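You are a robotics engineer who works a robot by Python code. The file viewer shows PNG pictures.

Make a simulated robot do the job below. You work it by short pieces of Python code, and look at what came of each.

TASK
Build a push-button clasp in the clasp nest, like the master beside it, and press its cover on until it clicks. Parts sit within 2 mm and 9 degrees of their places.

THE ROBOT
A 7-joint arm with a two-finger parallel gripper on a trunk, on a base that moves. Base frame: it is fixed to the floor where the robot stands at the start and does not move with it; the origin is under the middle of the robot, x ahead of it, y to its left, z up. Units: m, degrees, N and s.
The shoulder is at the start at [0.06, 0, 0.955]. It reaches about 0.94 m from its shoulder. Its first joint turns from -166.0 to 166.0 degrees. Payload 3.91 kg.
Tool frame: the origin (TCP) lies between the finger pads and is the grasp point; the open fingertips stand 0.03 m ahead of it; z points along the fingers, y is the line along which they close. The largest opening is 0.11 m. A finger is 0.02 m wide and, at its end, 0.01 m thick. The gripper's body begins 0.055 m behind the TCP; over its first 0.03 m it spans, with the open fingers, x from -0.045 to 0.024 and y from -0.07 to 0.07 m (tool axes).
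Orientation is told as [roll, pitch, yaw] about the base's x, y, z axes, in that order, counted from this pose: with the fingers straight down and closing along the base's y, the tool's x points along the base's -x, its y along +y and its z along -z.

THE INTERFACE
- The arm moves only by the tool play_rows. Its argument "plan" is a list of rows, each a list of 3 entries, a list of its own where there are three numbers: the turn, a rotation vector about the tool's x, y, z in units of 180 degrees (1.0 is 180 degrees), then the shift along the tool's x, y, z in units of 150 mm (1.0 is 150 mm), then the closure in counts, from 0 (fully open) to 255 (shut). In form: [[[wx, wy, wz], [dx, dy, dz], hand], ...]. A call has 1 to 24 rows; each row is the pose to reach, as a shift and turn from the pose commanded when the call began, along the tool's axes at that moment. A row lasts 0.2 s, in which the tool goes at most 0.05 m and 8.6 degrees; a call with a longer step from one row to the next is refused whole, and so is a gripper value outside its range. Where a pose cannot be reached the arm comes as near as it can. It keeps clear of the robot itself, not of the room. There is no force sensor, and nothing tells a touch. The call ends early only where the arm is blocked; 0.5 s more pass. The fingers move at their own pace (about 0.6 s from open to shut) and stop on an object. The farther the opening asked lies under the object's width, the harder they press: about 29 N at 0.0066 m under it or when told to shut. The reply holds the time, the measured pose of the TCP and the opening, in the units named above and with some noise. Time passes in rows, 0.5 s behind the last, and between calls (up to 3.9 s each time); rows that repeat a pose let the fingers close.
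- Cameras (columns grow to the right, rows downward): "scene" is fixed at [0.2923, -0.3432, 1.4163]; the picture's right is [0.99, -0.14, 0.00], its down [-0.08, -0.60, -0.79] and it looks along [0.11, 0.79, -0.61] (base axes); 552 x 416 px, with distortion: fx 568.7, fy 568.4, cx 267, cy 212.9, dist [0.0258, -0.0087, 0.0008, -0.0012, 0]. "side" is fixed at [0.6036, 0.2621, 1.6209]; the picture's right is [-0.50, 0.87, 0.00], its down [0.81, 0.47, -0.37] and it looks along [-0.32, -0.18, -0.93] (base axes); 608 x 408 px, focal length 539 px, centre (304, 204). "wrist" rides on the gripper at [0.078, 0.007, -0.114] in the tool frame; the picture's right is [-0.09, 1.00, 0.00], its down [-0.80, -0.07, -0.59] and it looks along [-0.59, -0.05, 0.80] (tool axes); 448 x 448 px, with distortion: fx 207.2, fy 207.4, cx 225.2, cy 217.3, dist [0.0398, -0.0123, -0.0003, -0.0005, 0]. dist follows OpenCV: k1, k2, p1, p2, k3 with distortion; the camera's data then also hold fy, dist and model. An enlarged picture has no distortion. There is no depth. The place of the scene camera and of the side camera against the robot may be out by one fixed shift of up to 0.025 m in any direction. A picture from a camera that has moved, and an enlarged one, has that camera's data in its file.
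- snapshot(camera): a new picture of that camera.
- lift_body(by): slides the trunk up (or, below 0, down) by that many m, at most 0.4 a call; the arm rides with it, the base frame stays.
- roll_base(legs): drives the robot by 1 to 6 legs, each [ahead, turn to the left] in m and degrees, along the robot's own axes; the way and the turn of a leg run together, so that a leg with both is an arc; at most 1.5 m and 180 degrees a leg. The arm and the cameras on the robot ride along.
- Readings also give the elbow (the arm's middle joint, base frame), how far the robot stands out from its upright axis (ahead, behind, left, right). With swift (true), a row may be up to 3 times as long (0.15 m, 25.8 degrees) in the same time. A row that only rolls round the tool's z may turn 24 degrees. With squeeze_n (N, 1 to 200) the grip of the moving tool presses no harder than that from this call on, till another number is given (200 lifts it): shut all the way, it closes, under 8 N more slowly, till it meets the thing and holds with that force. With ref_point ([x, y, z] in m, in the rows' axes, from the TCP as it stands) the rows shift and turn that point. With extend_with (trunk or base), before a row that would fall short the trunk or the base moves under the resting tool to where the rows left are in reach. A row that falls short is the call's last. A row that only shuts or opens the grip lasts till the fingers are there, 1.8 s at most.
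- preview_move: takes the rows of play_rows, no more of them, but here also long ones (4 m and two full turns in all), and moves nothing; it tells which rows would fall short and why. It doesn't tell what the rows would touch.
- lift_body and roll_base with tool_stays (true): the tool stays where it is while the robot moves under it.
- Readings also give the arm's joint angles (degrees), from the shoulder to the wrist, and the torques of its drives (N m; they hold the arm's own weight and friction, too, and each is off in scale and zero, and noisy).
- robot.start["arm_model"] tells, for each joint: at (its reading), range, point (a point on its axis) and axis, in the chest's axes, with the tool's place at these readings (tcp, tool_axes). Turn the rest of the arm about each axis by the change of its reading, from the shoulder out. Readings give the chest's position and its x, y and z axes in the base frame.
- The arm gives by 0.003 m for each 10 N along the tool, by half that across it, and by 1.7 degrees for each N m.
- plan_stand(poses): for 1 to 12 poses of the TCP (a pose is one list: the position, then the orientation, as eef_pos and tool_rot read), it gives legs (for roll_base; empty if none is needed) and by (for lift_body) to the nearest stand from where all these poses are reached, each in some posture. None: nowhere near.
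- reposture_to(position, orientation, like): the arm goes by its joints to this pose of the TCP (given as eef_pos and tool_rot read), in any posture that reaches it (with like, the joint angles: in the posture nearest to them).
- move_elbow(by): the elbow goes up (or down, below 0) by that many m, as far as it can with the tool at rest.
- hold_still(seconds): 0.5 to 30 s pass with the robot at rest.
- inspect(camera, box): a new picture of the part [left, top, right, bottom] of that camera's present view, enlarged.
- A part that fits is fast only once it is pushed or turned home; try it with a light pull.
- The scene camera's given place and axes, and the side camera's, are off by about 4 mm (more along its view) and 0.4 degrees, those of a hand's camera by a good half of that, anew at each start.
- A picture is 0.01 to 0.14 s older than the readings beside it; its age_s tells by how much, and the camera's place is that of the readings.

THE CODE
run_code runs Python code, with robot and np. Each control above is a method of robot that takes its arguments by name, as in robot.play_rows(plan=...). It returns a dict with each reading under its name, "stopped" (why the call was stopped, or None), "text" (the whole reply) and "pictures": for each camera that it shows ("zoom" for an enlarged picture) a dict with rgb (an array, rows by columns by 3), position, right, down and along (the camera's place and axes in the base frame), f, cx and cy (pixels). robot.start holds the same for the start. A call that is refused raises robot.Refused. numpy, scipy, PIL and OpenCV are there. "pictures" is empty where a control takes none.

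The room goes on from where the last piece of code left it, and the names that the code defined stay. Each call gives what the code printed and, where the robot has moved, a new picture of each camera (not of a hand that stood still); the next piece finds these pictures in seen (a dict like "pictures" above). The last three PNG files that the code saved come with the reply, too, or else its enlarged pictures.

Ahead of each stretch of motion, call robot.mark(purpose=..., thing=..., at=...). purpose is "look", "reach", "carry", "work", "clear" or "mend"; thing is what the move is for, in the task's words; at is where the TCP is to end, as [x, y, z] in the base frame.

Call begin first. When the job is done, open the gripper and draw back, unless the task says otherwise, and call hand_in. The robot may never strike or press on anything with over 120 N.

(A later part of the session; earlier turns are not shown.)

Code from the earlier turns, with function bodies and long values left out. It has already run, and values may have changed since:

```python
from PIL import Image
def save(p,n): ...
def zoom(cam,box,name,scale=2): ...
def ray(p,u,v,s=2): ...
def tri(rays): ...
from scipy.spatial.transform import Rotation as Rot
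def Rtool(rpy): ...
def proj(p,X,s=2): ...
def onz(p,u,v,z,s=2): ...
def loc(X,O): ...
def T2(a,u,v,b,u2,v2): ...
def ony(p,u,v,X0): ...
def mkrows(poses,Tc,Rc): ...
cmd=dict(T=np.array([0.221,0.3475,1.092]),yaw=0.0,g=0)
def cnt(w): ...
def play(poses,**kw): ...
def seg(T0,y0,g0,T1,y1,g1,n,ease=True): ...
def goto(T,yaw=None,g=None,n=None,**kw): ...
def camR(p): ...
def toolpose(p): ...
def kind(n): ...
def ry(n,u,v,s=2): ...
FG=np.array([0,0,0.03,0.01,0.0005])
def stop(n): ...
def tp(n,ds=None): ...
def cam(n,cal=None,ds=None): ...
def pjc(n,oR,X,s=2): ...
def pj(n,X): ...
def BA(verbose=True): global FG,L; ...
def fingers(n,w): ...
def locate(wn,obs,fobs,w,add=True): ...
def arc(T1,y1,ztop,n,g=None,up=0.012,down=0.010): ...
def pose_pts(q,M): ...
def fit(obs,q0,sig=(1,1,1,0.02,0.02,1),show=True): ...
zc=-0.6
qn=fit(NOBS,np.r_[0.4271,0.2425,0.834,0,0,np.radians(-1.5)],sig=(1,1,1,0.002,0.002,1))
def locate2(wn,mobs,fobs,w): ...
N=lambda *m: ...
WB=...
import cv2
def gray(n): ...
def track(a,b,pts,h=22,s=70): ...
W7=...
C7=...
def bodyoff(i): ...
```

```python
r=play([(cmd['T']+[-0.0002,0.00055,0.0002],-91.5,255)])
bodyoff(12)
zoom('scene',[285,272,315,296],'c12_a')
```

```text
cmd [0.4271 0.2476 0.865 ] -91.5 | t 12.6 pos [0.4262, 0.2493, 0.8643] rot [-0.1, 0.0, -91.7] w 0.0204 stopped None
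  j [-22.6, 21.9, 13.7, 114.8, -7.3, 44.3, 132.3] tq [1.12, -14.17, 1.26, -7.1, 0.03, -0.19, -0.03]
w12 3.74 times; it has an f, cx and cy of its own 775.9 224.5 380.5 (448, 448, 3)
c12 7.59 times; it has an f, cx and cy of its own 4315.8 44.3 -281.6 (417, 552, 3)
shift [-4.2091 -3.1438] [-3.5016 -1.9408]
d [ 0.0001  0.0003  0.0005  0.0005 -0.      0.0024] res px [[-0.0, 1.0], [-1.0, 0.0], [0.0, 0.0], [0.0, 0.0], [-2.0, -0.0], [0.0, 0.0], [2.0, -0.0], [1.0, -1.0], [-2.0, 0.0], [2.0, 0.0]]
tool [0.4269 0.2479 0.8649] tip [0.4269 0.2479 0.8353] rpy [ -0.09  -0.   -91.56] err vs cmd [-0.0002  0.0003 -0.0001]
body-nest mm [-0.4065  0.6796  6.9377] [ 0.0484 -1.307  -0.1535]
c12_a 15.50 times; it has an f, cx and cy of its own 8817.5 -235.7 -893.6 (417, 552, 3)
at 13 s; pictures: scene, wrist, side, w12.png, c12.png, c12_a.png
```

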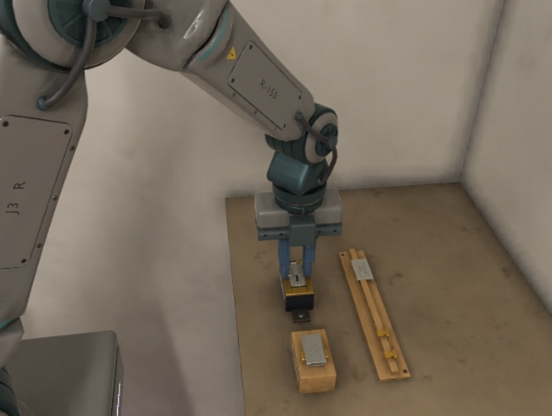

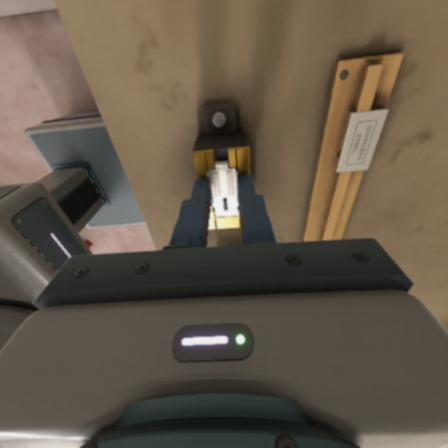

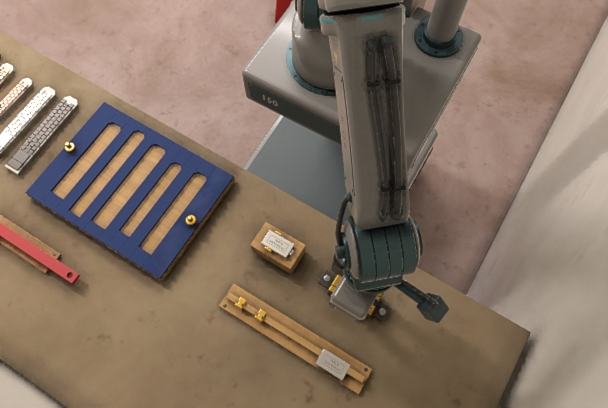

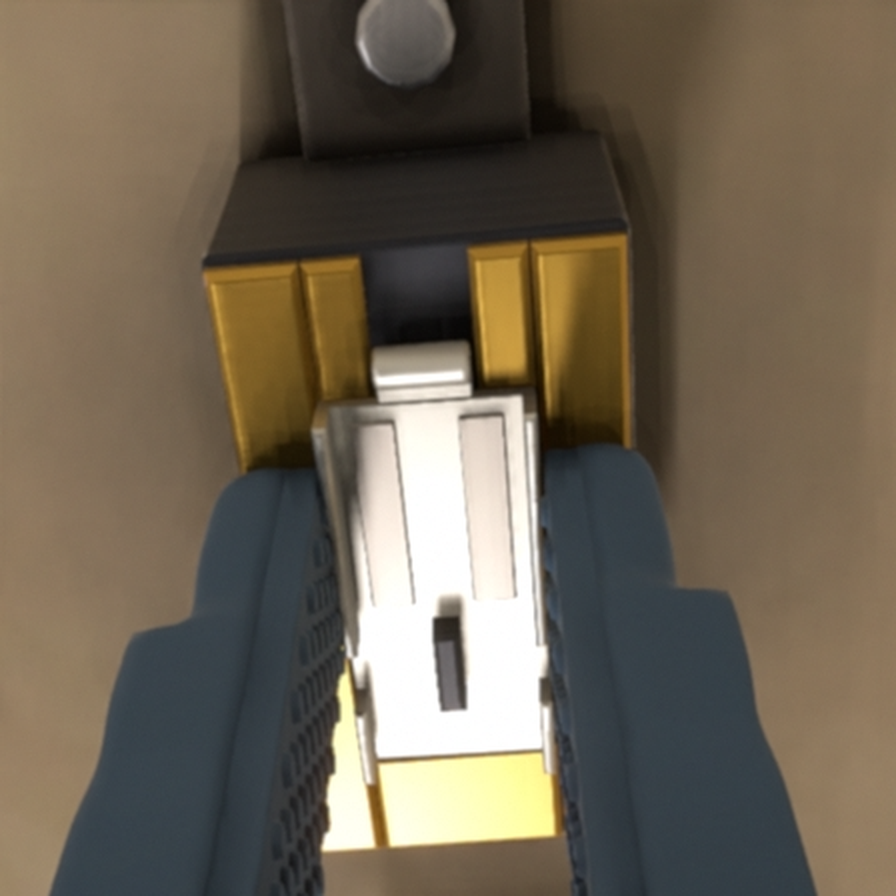

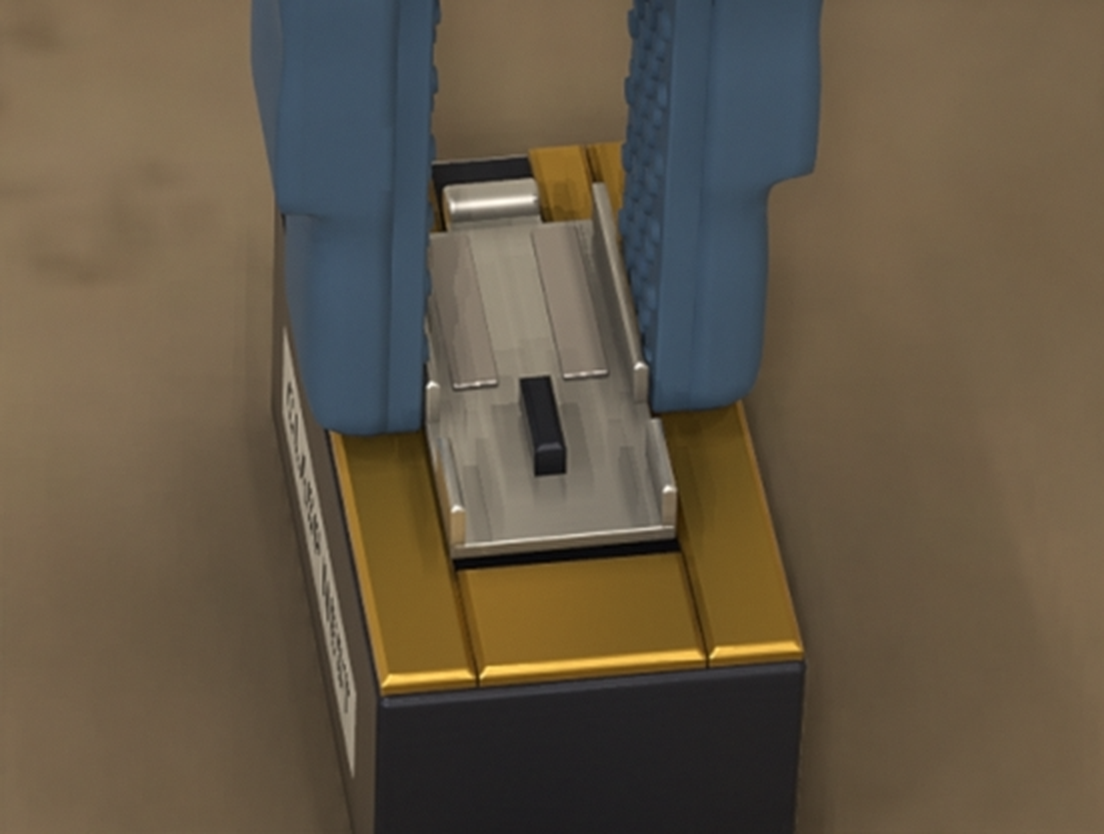

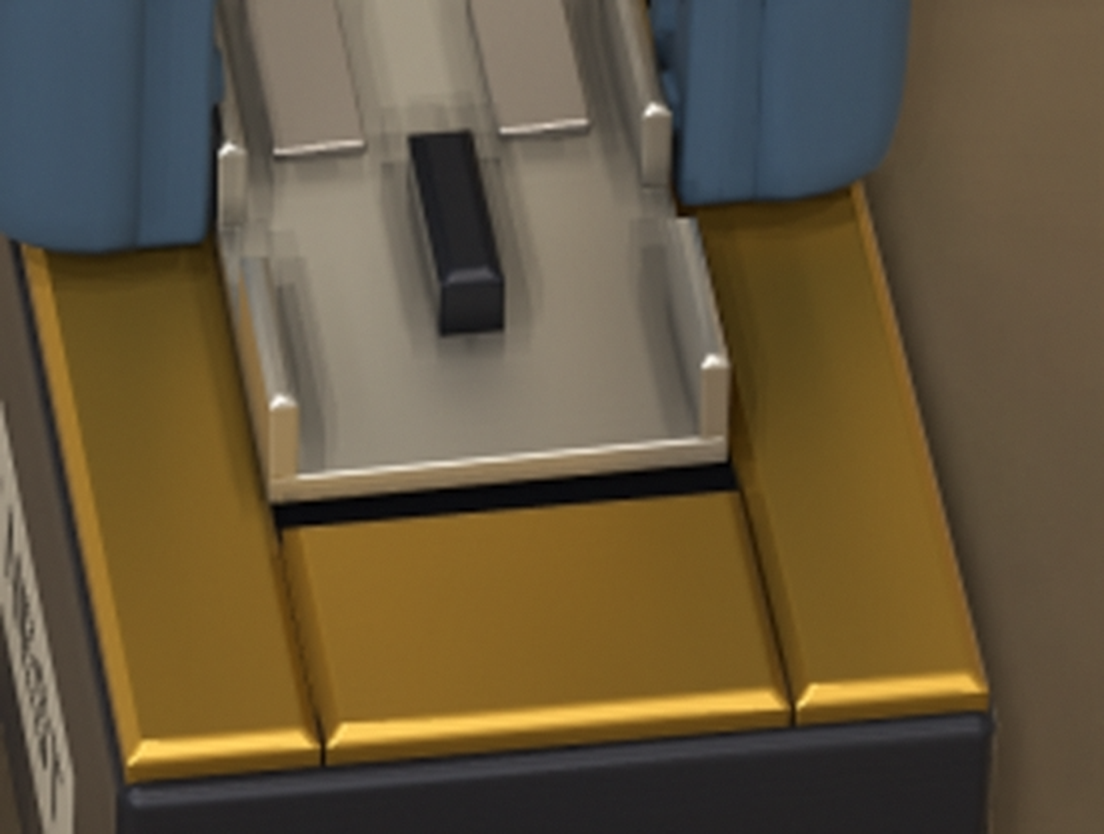

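```python
def Rw(rx=0,ry=0,yaw=None):
    return Rot.from_euler('xy',[rx,ry],degrees=True).as_matrix()@Rtool([0,0,cmd['yaw'] if yaw is None else yaw])
def playR(poses,**kw):
    "poses (T,R,g); begins and ends with the tool vertical at cmd yaw"
    r=robot.play_rows(plan=mkrows(poses,cmd['T'],Rtool([0,0,cmd['yaw']])),**kw)
    cmd.update(T=np.array(poses[-1][0],float),g=poses[-1][2]);globals()['last']=r
    print('cmd',cmd['T'],cmd['yaw'],'| t',r['time_s'],'pos',r['eef_pos'],'rot',r['tool_rot'],'w',r['gripper_width'],'stopped',r['stopped'])
    print('  j',r['joint angles'],'tq',r['joint torques']);return r
def about(T0,piv,d,rx=0,ry=0,g=255):
    "pose whose point piv (world offset from TCP when level) is shifted by d mm, tilted by rx, ry"
    Q=Rot.from_euler('xy',[rx,ry],degrees=True).as_matrix();piv=np.array(piv)*0.001
    return (np.array(T0)+np.array(d)*0.001+piv-Q@piv,Q@Rtool([0,0,cmd['yaw']]),g)
T0=np.array([0.4274,0.2474,0.8646]);piv=(-10.5,-25.6,-30.7)
pl=[about(T0,piv,(0.6,1.2,0.5),2,-0.5),about(T0,piv,(0.6,1.2,-1.6),2,-0.5),about(T0,piv,(-0.8,-0.2,-1.8),2,-0.5),about(T0,piv,(-0.8,-1.3,-1.8),2,-0.5),about(T0,piv,(-0.5,-0.9,-2.0),0,0),about(T0,piv,(0,0,-2.2),0,0)]
r=playR(pl)
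bodyoff(13)
zoom('scene',[285,272,315,296],'c13_a')
```

```text
cmd [0.4274 0.2474 0.8624] -91.5 | t 13.8 pos [0.4266, 0.2462, 0.8643] rot [0.1, 0.1, -91.6] w 0.0204 stopped None
  j [-22.6, 21.7, 13.5, 115.0, -7.2, 44.0, 132.1] tq [1.52, -12.27, 1.41, -5.75, 0.18, -0.33, -0.01]
w13 3.74 times; it has an f, cx and cy of its own 775.9 224.5 380.5 (448, 448, 3)
c13 7.59 times; it has an f, cx and cy of its own 4315.8 44.3 -281.6 (417, 552, 3)
shift [-0.5045  8.0817] [0.0682 9.0213]
d [ 0.0002  0.0004  0.0001  0.0005 -0.      0.0024] res px [[-0.0, 1.0], [-1.0, 0.0], [-0.0, -0.0], [1.0, 1.0], [-2.0, -0.0], [0.0, 0.0], [2.0, -0.0], [1.0, -1.0], [-3.0, 0.0], [2.0, 0.0]]
tool [0.4269 0.2468 0.8646] tip [0.427  0.2468 0.8349] rpy [  0.02  -0.01 -91.56] err vs cmd [-0.0005 -0.0006  0.0022]
body-nest mm [-0.279  -0.4471  6.5439] [-0.036  -1.3234 -0.1297]
c13_a 15.50 times; it has an f, cx and cy of its own 8817.5 -235.7 -893.6 (417, 552, 3)
at 14 s; pictures: scene, wrist, side, w13.png, c13.png, c13_a.png
```

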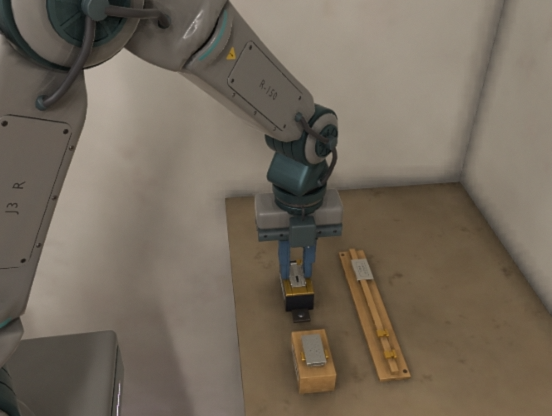

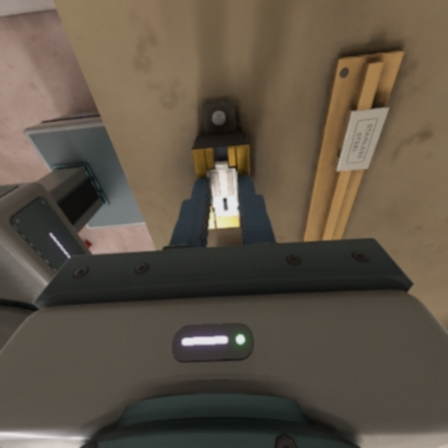

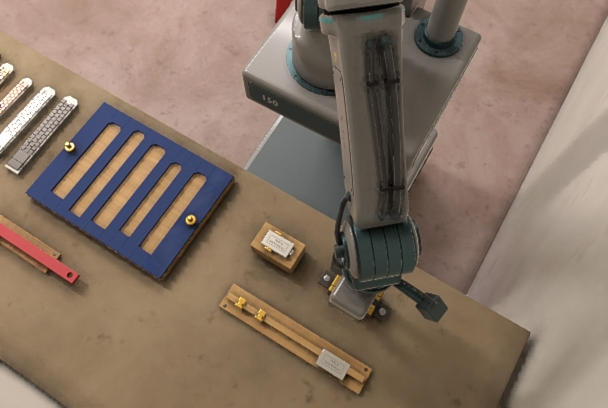

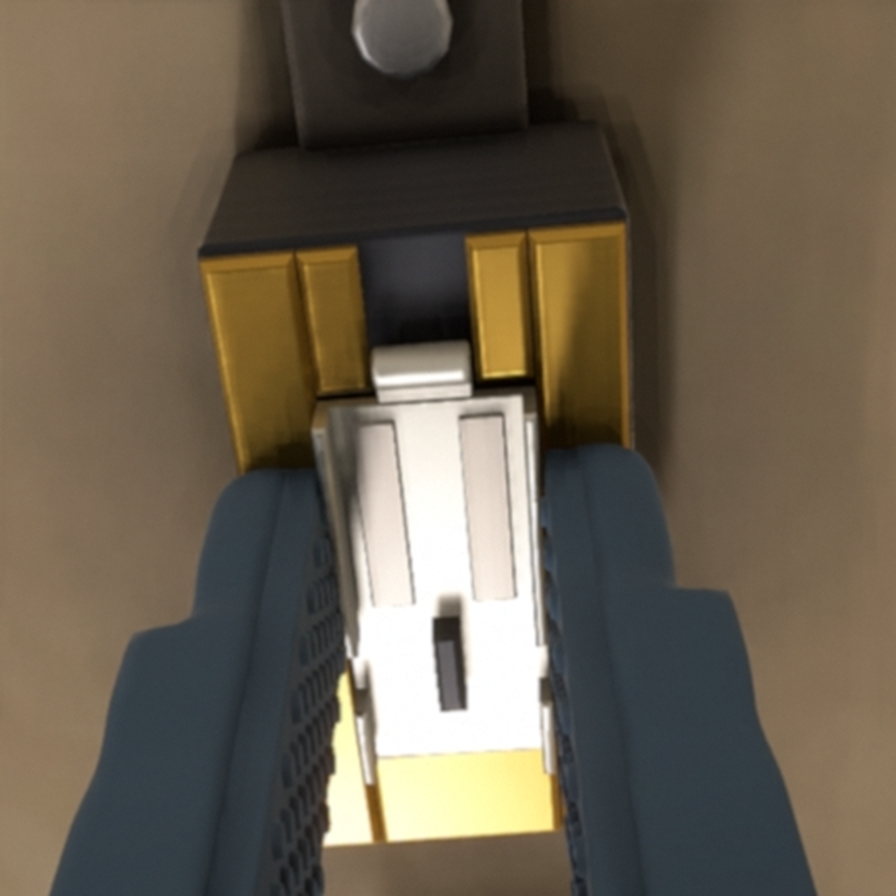

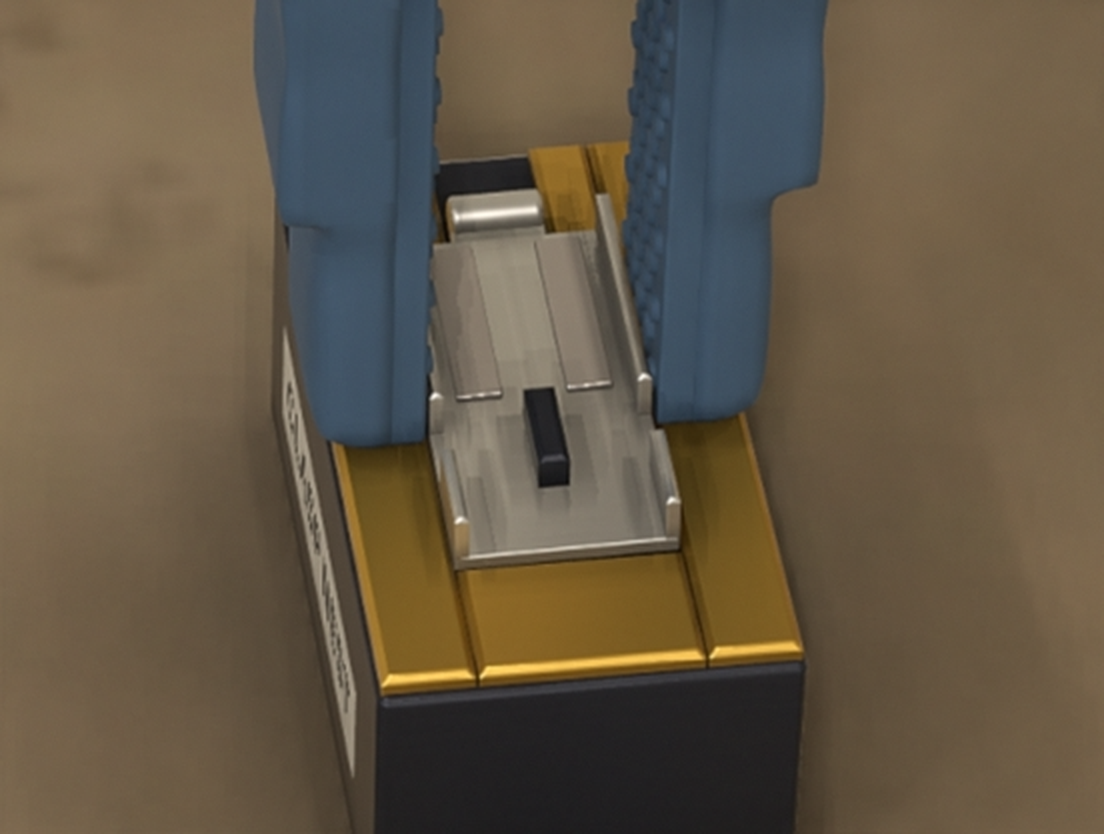

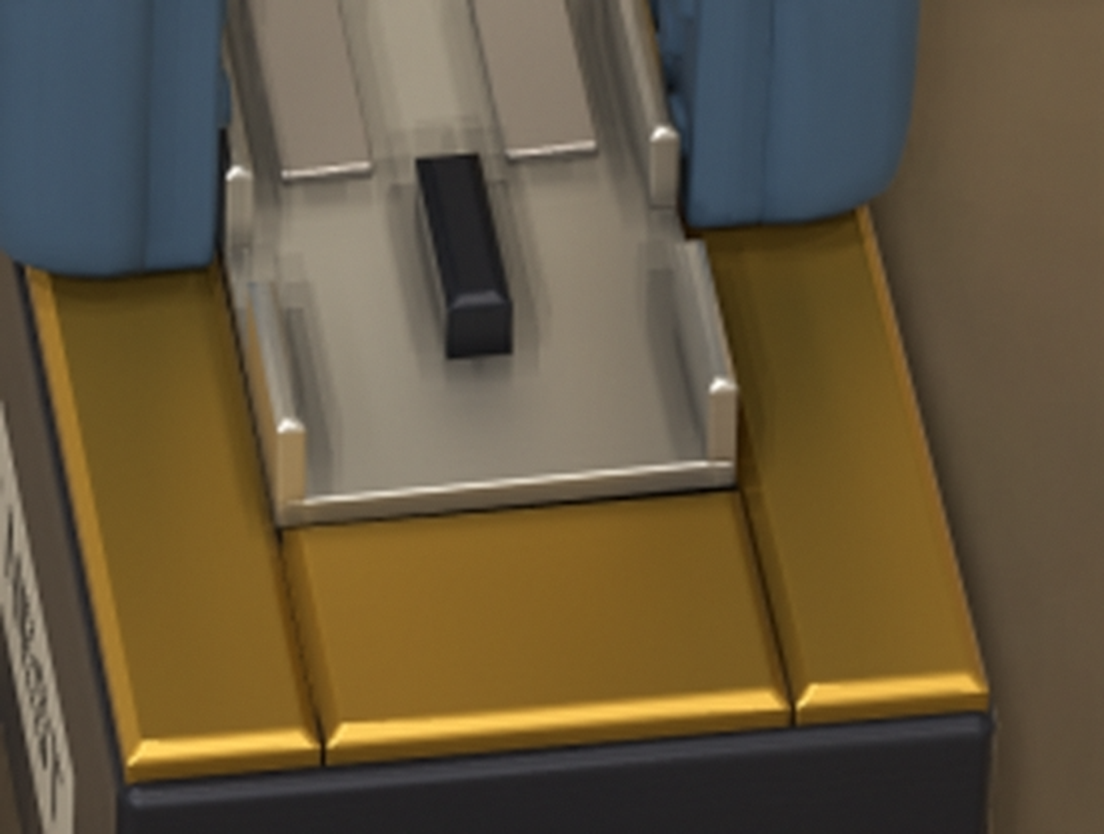

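```python
robot.mark(purpose='clear',thing='clasp body',at=[0.4274,0.2474,0.867])
r=play([(cmd['T']+[0,0,0.0006],cmd['yaw'],cnt(0.026)),(cmd['T']+[0,0,0.0035],cmd['yaw'],cnt(0.028))])
zoom('wrist',[165,115,285,235],'w14')
zoom('scene',[270,250,325,305],'c14')
zoom('scene',[285,272,315,296],'c14_a')
```

```text
cmd [0.4274 0.2474 0.8659] -91.5 | t 15.4 pos [0.4277, 0.2478, 0.8652] rot [0.0, 0.0, -91.7] w 0.0284 stopped None
  j [-22.6, 21.6, 13.6, 114.8, -7.1, 44.4, 132.0] tq [0.52, -13.83, 1.26, -7.03, 0.04, -0.17, 0.02]
w14 3.74 times; it has an f, cx and cy of its own 775.9 224.5 380.5 (448, 448, 3)
c14 7.59 times; it has an f, cx and cy of its own 4315.8 44.3 -281.6 (417, 552, 3)
c14_a 15.50 times; it has an f, cx and cy of its own 8817.5 -235.7 -893.6 (417, 552, 3)
at 15 s; pictures: scene, wrist, side, w14.png, c14.png, c14_a.png
```

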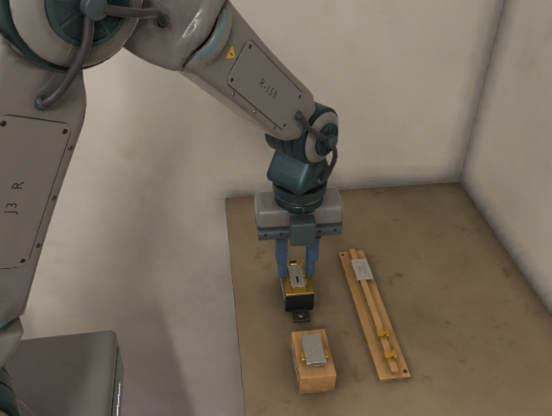

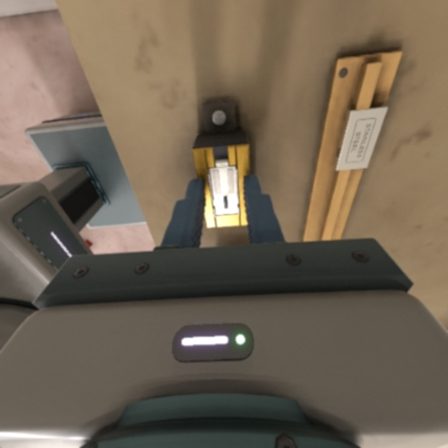

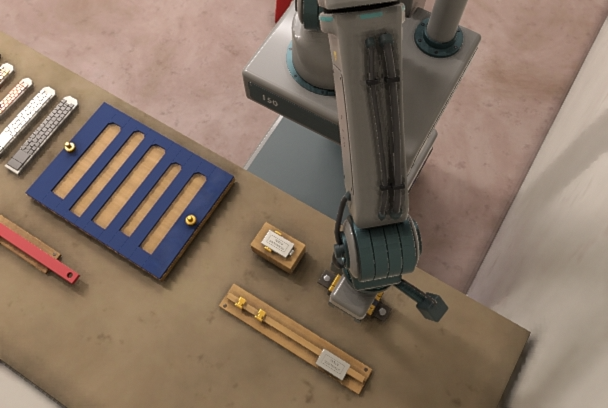

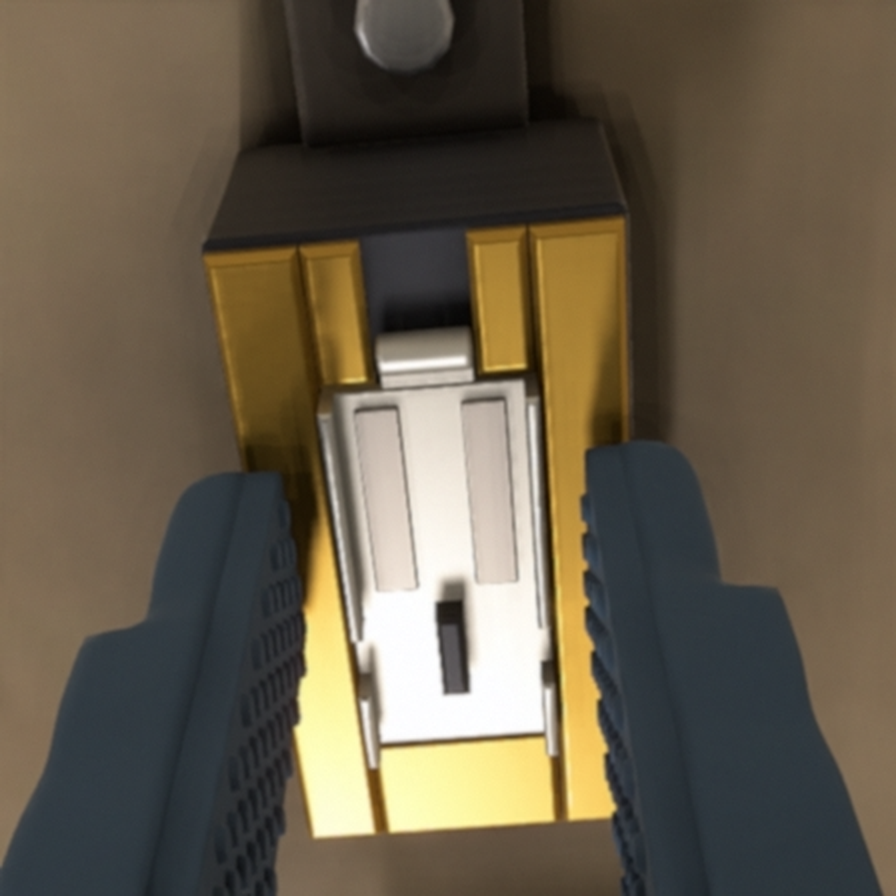

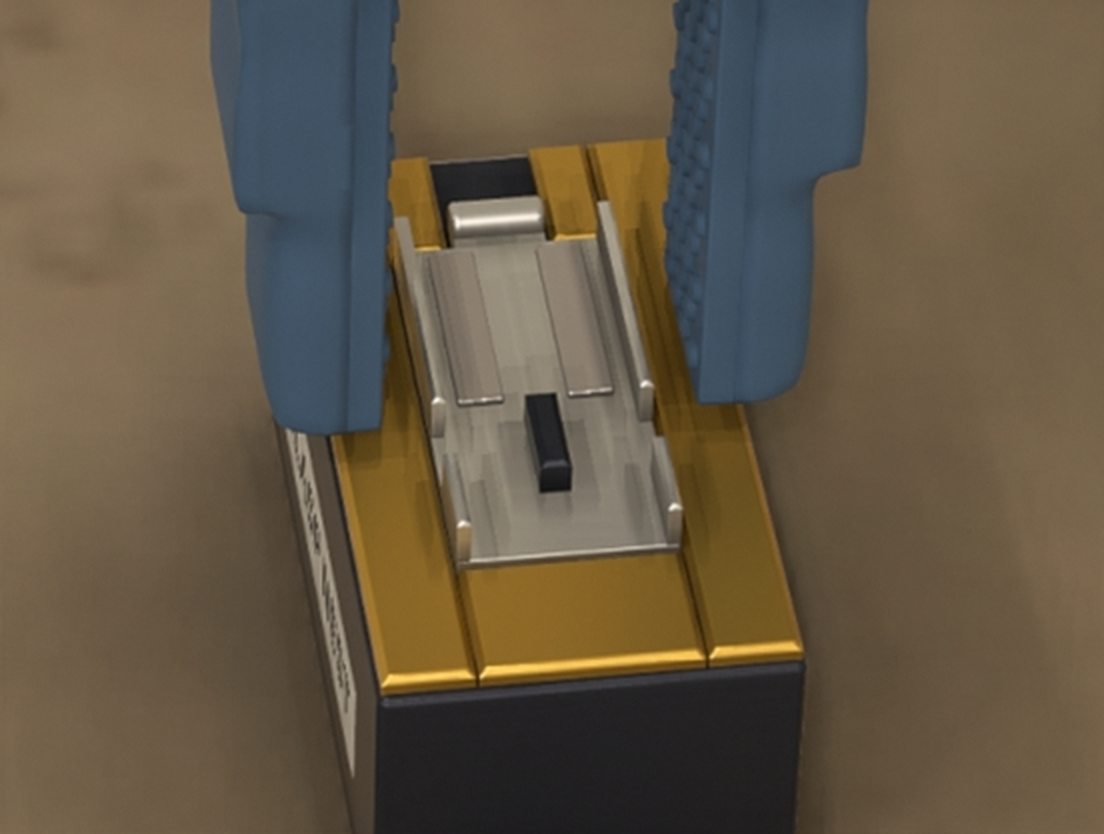

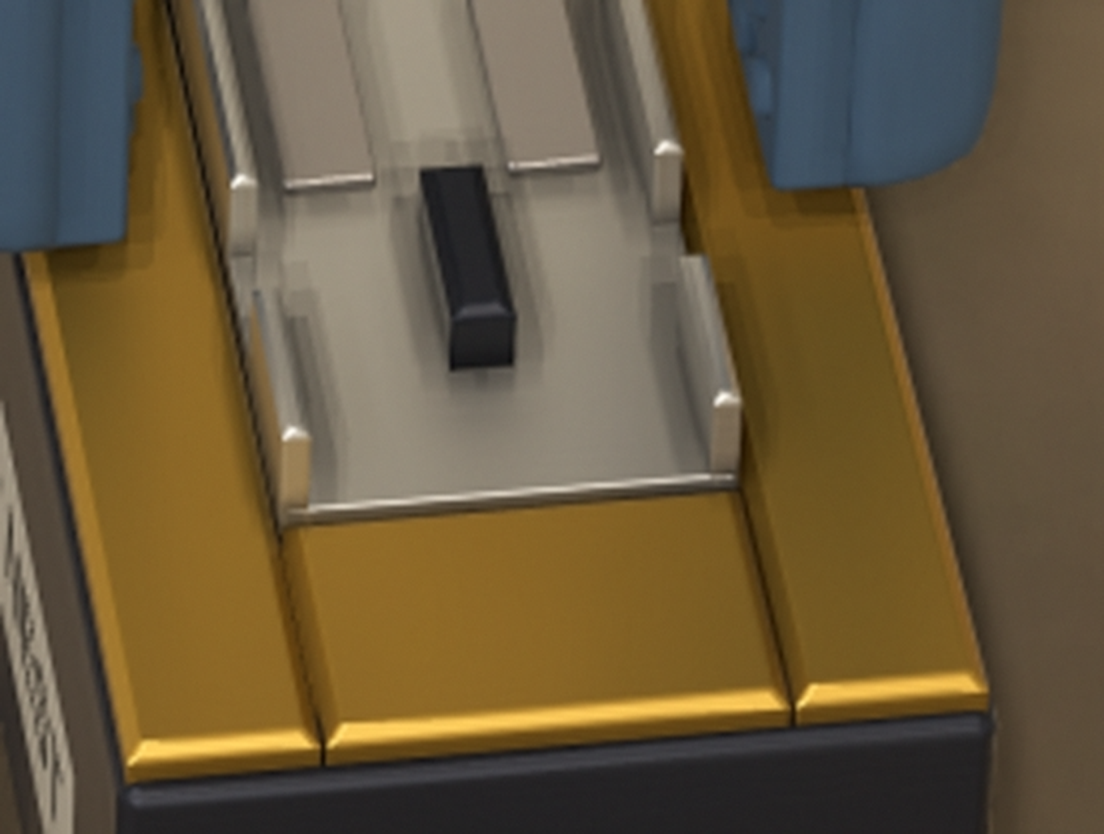

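```python
pw=track('w7','w14',[o[1:] for o in W7],s=30)
locate2('w14',[('w14',N(*o[0]),*p) for o,p in zip(W7[:6],pw[:6])]+[('w14',N(-10.6,-34.9,zc),380,832),('w14',N(10.6,-34.9,zc),561,821),('w14',N(-19.4,-34.9,zc),313,836)],[('c14',-1,-1,379,428),('c14',-1,1,699,403)],0.0284)
qb=fit([('c14',(-9.85,-20.8,0),463,525),('c14',(9.85,-20.8,0),675,507),('c14',(9.85,20.8,0),603,202),('c14',(-9.85,20.8,0),400,218),('w14',(-9.85,-20.8,0),374,767),('w14',(9.85,-20.8,0),553,756),('w14',(9.85,20.8,0),532,401),('w14',(-9.85,20.8,0),325,417)],np.r_[0.427,0.2425,0.843,0,0,np.radians(-1.5)])
print('body-nest mm',(qb-qn)[:3]*1000,np.degrees(qb-qn)[3:])
# button model: origin on top of foot's inner edge centre
def bobs(s,c): 
    M=[(0.2,-4.8,0),(0.2,4.8,0),(6.7,4.8,0),(6.7,-4.8,0),(11.2,-5.4,1.2),(13.5,-5.4,1.2),(13.5,5.4,1.2),(11.2,5.4,1.2)]
    return [('s_btn',m,*p) for m,p in zip(M,s)]+[('c_btn',m,*p) for m,p in zip(M,c)]
qk2=fit(bobs([(853,421),(989,510),(930,602),(792,514),(737,574),(712,610),(873,707),(895,675)],[(367,263),(323,137),(428,128),(471,253),(550,241),(587,237),(538,101),(497,103)]),np.r_[0.517,0.139,0.818,0,0,np.radians(-1.5)],sig=(1,1,1,0.003,0.003,1))
qk1=fit(bobs([(348,105),(484,195),(424,286),(286,198),(232,258),(208,293),(368,390),(388,358)],[(528,731),(481,598),(589,588),(638,720),(719,709),(757,705),(705,559),(662,561)]),np.r_[0.517,0.104,0.818,0,0,np.radians(-1.5)],sig=(1,1,1,0.003,0.003,1))
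```

```text
d [-0.0001  0.0012  0.0007  0.001  -0.      0.0009] res px [[0.0, 1.0], [-2.0, 0.0], [-0.0, 0.0], [1.0, 1.0], [-1.0, -0.0], [0.0, 1.0], [5.0, -1.0], [1.0, -3.0], [-2.0, -0.0], [1.0, 1.0], [-0.0, 1.0]]
tool [0.4269 0.247  0.8667] tip [0.4268 0.2471 0.837 ] rpy [ -0.06   0.08 -91.62] err vs cmd [-0.0005 -0.0004  0.0008]
fit [0.42698, 0.24244, 0.83951] [ 0.04 -0.25 -1.63] res px [[1.0, -0.0], [-0.0, 0.0], [0.0, -0.0], [0.0, 0.0], [0.0, 0.0], [-1.0, -0.0], [-0.0, -0.0], [-1.0, 0.0]]
body-nest mm [-0.0357 -0.1792  5.4274] [-0.1263 -0.252  -0.2394]
fit [0.51746, 0.13843, 0.81788] [ 0.01  0.02 -1.57] res px [[-2.0, -0.0], [2.0, -2.0], [-1.0, 3.0], [-3.0, 3.0], [-1.0, 1.0], [1.0, -1.0], [-2.0, 2.0], [-2.0, -0.0], [-2.0, -1.0], [-1.0, 2.0], [-1.0, 2.0], [-1.0, -1.0], [-1.0, -1.0], [-1.0, 0.0], [-2.0, -2.0], [2.0, -1.0]]
fit [0.51658, 0.10353, 0.81786] [-0.03  0.05 -1.31] res px [[0.0, 2.0], [2.0, -3.0], [-0.0, 2.0], [-0.0, 4.0], [-1.0, 1.0], [1.0, -1.0], [-4.0, -0.0], [-1.0, -2.0], [-1.0, 0.0], [0.0, 1.0], [0.0, 1.0], [-1.0, 1.0], [-1.0, -0.0], [-0.0, -0.0], [-3.0, -3.0], [2.0, -1.0]]
at 15 s; pictures: none, as the robot has not moved
```

```python
robot.mark(purpose='reach',thing='first push button',at=[0.5375,0.138,0.846])
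pl=arc([0.5378,0.1380,0.8485],-1.5,0.888,7,g=cnt(0.021),up=0.012,down=0.012)
for p in pl:print(p)
try: r=play(pl)
except robot.Refused as e: print('refused',e)
zoom('wrist',[180,130,270,220],'w15')
zoom('scene',[360,300,420,360],'c15')
print(tp('w15'))
```

```text
(array([0.4274, 0.2474, 0.8779]), -91.5, 190)
(array([0.4374, 0.2375, 0.8842]), -78.64285714285714, 192.28571428571428)
(array([0.4531, 0.2219, 0.888 ]), -65.78571428571429, 194.57142857142858)
(array([0.4724, 0.2028, 0.888 ]), -52.92857142857143, 196.85714285714283)
(array([0.4928, 0.1826, 0.888 ]), -40.07142857142857, 199.14285714285714)
(array([0.5121, 0.1635, 0.888 ]), -27.214285714285715, 201.42857142857142)
(array([0.5278, 0.1479, 0.8804]), -14.357142857142861, 203.71428571428572)
(array([0.5378, 0.138 , 0.8605]), -1.5, 206.0)
(array([0.5378, 0.138 , 0.8485]), -1.5, 206)
refused row 2 steps farther than a row can; nothing moved
w15 4.99 times; it has an f, cx and cy of its own 1033.1 224.7 433.2 (448, 448, 3)
c15 6.97 times; it has an f, cx and cy of its own 3963.6 -579.9 -606.0 (417, 552, 3)
(array([0.4269, 0.2458, 0.866 ]), array([[ 0.0292,  0.9996, -0.0011],
       [ 0.9996, -0.0292,  0.0004],
       [ 0.0003, -0.0011, -1.    ]]))
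at 15 s; pictures: scene, wrist, side, w15.png, c15.png
```

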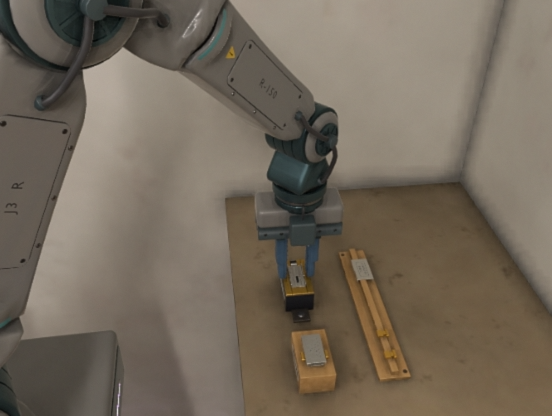

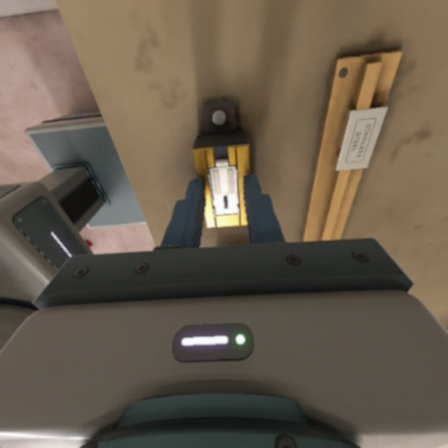

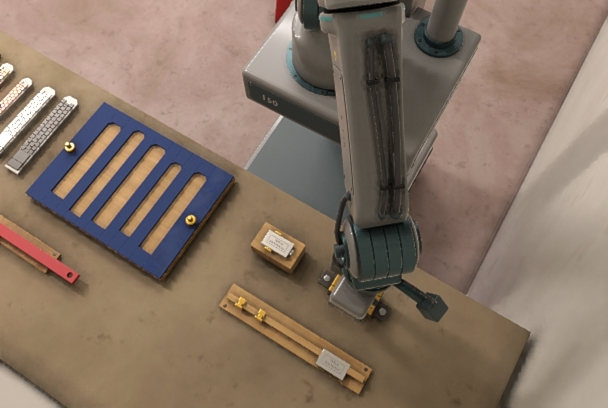

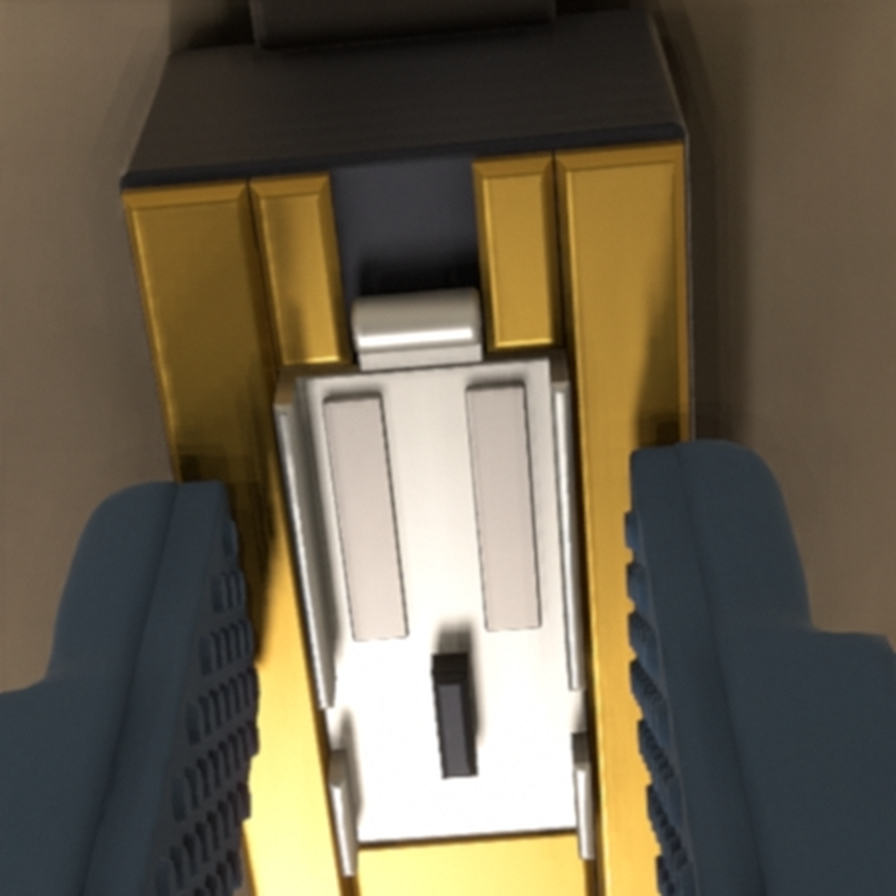

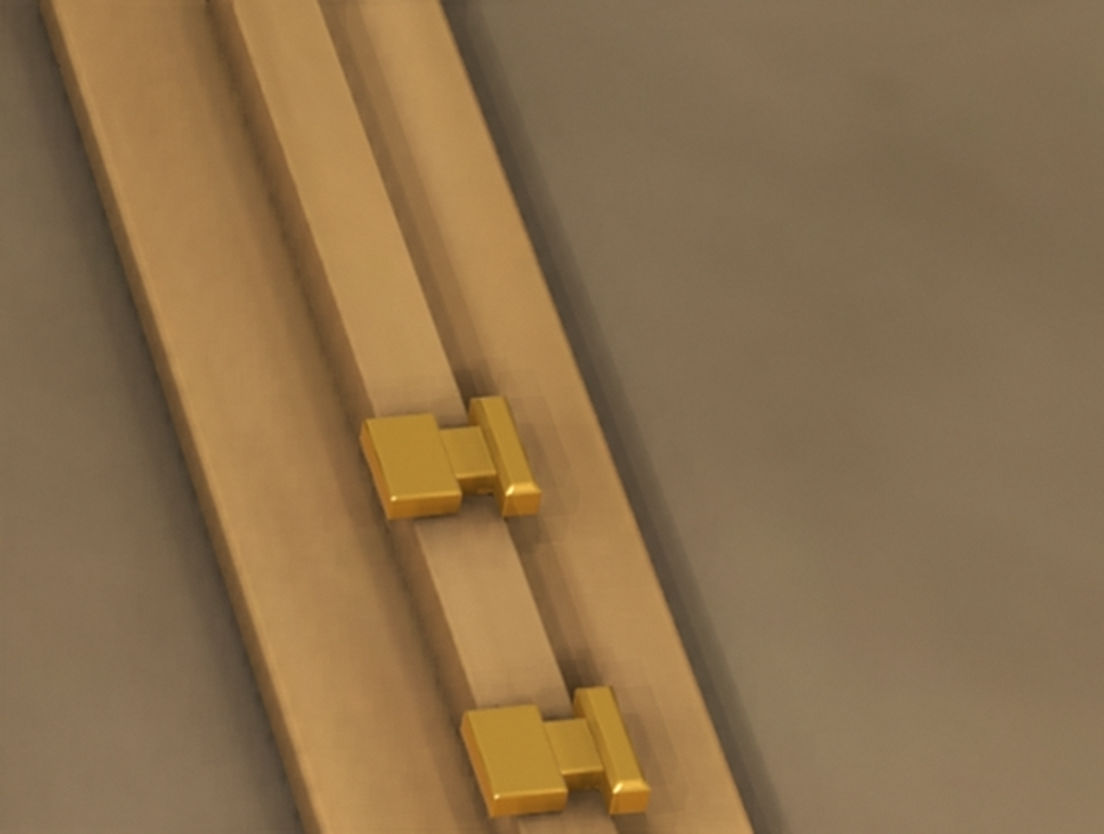

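```python
pl=arc([0.5378,0.1380,0.8485],-1.5,0.886,11,g=cnt(0.021),up=0.012,down=0.012)
r=play(pl)
zoom('wrist',[180,130,270,220],'w15')
zoom('scene',[360,300,420,360],'c15')
print(tp('w15'))
```

```text
cmd [0.5378 0.138  0.8485] -1.5 | t 18.3 pos [0.5381, 0.1385, 0.8481] rot [0.1, 0.0, -1.5] w 0.022 stopped None
  j [5.3, 32.0, 27.9, 104.5, -19.2, 48.2, 33.4] tq [0.51, -16.91, 2.69, -6.69, -0.04, -0.16, 0.04]
w15 4.99 times; it has an f, cx and cy of its own 1033.1 224.7 433.2 (448, 448, 3)
c15 6.97 times; it has an f, cx and cy of its own 3963.6 -579.9 -606.0 (417, 552, 3)
(array([0.5378, 0.1364, 0.8484]), array([[-0.9996,  0.0268, -0.0011],
       [ 0.0268,  0.9996,  0.0022],
       [ 0.0012,  0.0022, -1.    ]]))
at 18 s; pictures: scene, wrist, side, w15.png, c15.png
```

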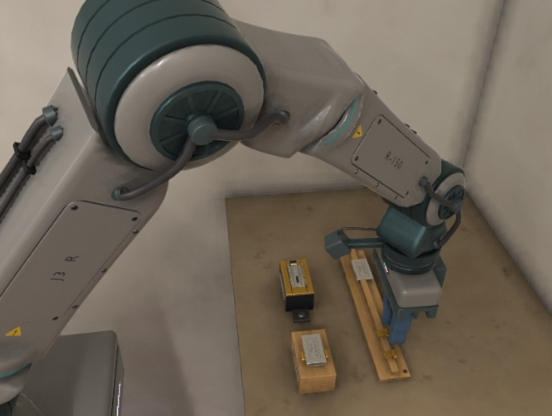

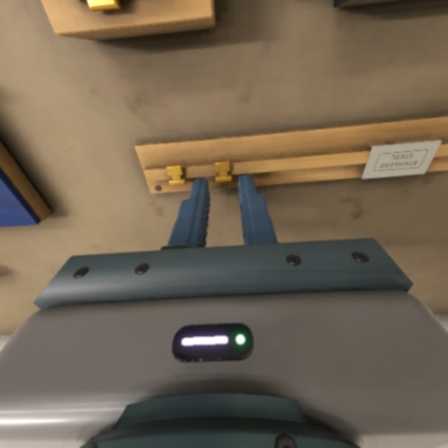

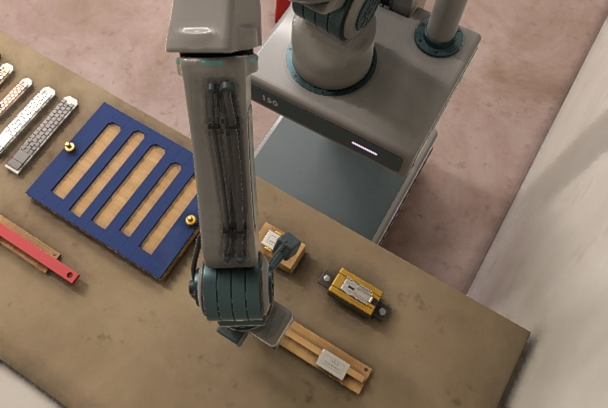

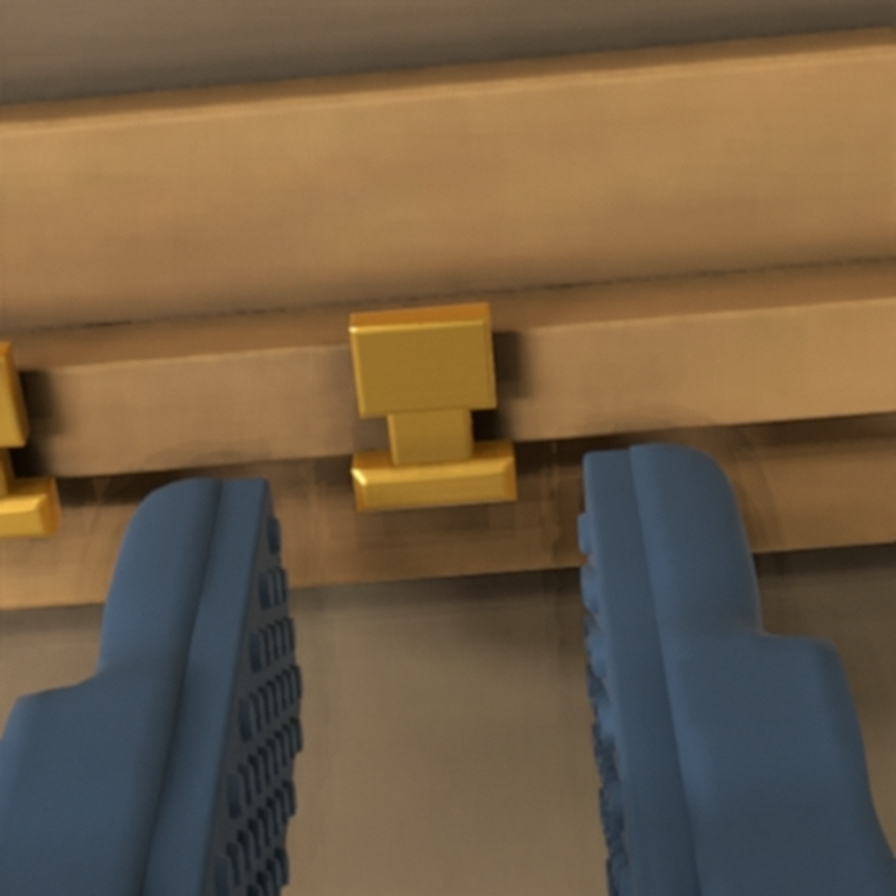

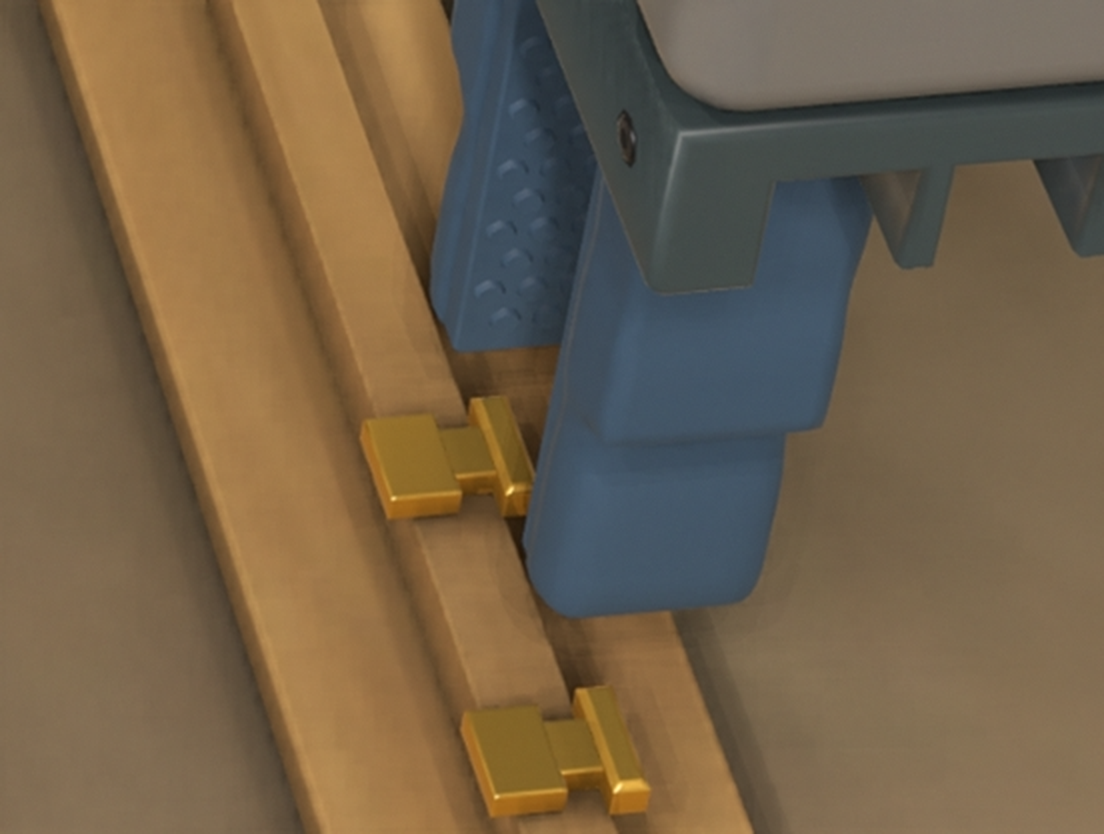

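```python
K2=lambda *m: pose_pts(qk2,[m])[0]
K1=lambda *m: pose_pts(qk1,[m])[0]
zoom('wrist',[335,110,448,215],'w15_c')
T,R=locate2('w15',[('w15',K2(0.2,-4.8,0),354,330),('w15',K2(0.2,4.8,0),487,319),('w15',K2(6.7,4.8,0),494,406),('w15',K2(6.7,-4.8,0),362,416),('w15',K2(0,-5,-3),349,314),('w15',K2(0,5,-3),489,302),('w15',K2(14.2,-6.15,0.5),356,510),('w15',K2(14.2,6.15,0.5),518,498),('w15',K1(0,5,-3),11,341),('w15',K1(6.7,4.8,0),24,443)],[('c15',1,1,455,350),('c15',1,-1,525,553)],0.022)
def inframe(q,X): return Rot.from_euler('xyz',q[3:]).as_matrix().T@(X-q[:3])*1000
print('tip in button frame',inframe(qk2,T+R@np.array([FG[0],FG[1],0.0305])))
for k in('c--','c+-','c++','c-+'):print(k,pj('w15_c',L[k]))
for k,X in fingers('w15',0.022).items(): print(k,pj('w15',X))
```

```text
w15_c 4.11 times; it has an f, cx and cy of its own 852.0 -444.1 444.9 (448, 448, 3)
d [ 0.0001  0.0009  0.0001  0.0004 -0.0001 -0.0001] res px [[-1.0, 1.0], [0.0, 1.0], [-0.0, -1.0], [1.0, -1.0], [2.0, -2.0], [-0.0, -1.0], [-0.0, 2.0], [1.0, 2.0], [1.0, -0.0], [-2.0, 0.0], [0.0, 2.0], [-0.0, -7.0]]
tool [0.5379 0.1373 0.8485] tip [0.5378 0.1374 0.8188] rpy [ 0.15  0.06 -1.54] err vs cmd [ 0.0001 -0.0007  0.    ]
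tip in button frame [20.3387 -0.5052  0.1668]
c-- [[306.9712 319.5626]]
c+- [[221.7036 576.0342]]
c++ [[716.1167 537.4653]]
c-+ [[851.1596 271.9637]]
(1, 1) [[587.5689 455.0262]]
(1, -1) [[265.8386 480.2415]]
(-1, 1) [[598.4542 677.1077]]
(-1, -1) [[298.8377 698.9831]]
at 18 s; pictures: w15_c.png
```

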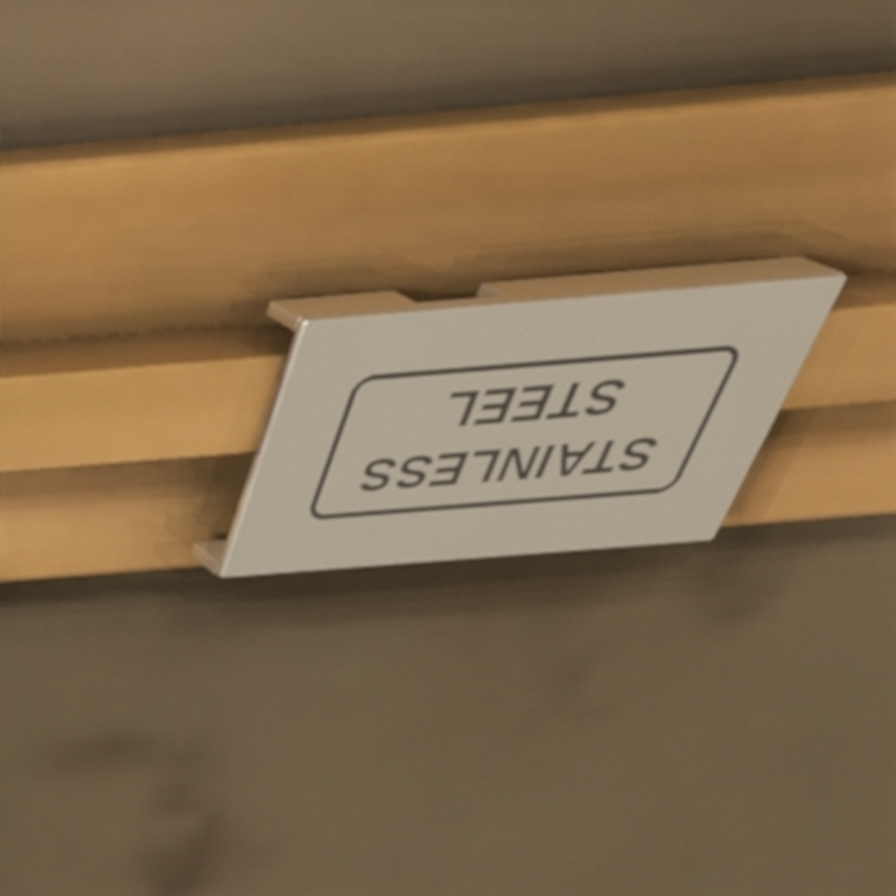

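```python
WK=[((0.2,-4.8,0),354,330),((0.2,4.8,0),487,319),((6.7,4.8,0),494,406),((6.7,-4.8,0),362,416),((0,-5,-3),349,314),((0,5,-3),489,302),((14.2,-6.15,0.5),356,510),((14.2,6.15,0.5),518,498)]
r=play([(cmd['T']+[-0.0005,0.0005,-0.0025],-1.5,cmd['g'])])
zoom('wrist',[180,130,270,220],'w16')
zoom('scene',[360,300,420,360],'c16')
pw=track('w15','w16',[o[1:] for o in WK],s=40);df=np.array(track('c15','c16',[(490,300)],h=35,s=40)[0])-[490,300];print(df)
T,R=locate2('w16',[('w16',K2(*o[0]),*p) for o,p in zip(WK,pw)],[('c16',1,1,455+df[0],350+df[1])],0.022)
print('tip in button frame',inframe(qk2,T+R@np.array([FG[0],FG[1],0.0305])))
```

```text
cmd [0.5373 0.1385 0.846 ] -1.5 | t 18.8 pos [0.5373, 0.138, 0.8451] rot [0.1, 0.0, -1.5] w 0.022 stopped None
  j [5.2, 32.1, 27.8, 104.8, -19.3, 47.9, 33.6] tq [0.61, -17.16, 2.8, -6.79, 0.03, -0.16, 0.04]
w16 4.99 times; it has an f, cx and cy of its own 1033.1 224.7 433.2 (448, 448, 3)
c16 6.97 times; it has an f, cx and cy of its own 3963.6 -579.9 -606.0 (417, 552, 3)
[-12.8822  16.298 ]
d [-0.0003  0.001   0.0011  0.0003  0.0001 -0.0002] res px [[-2.0, 1.0], [-1.0, 1.0], [-0.0, -1.0], [0.0, -1.0], [2.0, -2.0], [-0.0, -1.0], [0.0, 0.0], [0.0, 2.0], [-0.0, 1.0]]
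tool [0.5368 0.1374 0.8465] tip [0.5367 0.1374 0.8169] rpy [ 0.01  0.06 -1.57] err vs cmd [-0.0005 -0.0011  0.0005]
tip in button frame [19.2571 -0.4985 -1.8246]
at 19 s; pictures: scene, wrist, side, w16.png, c16.png
```

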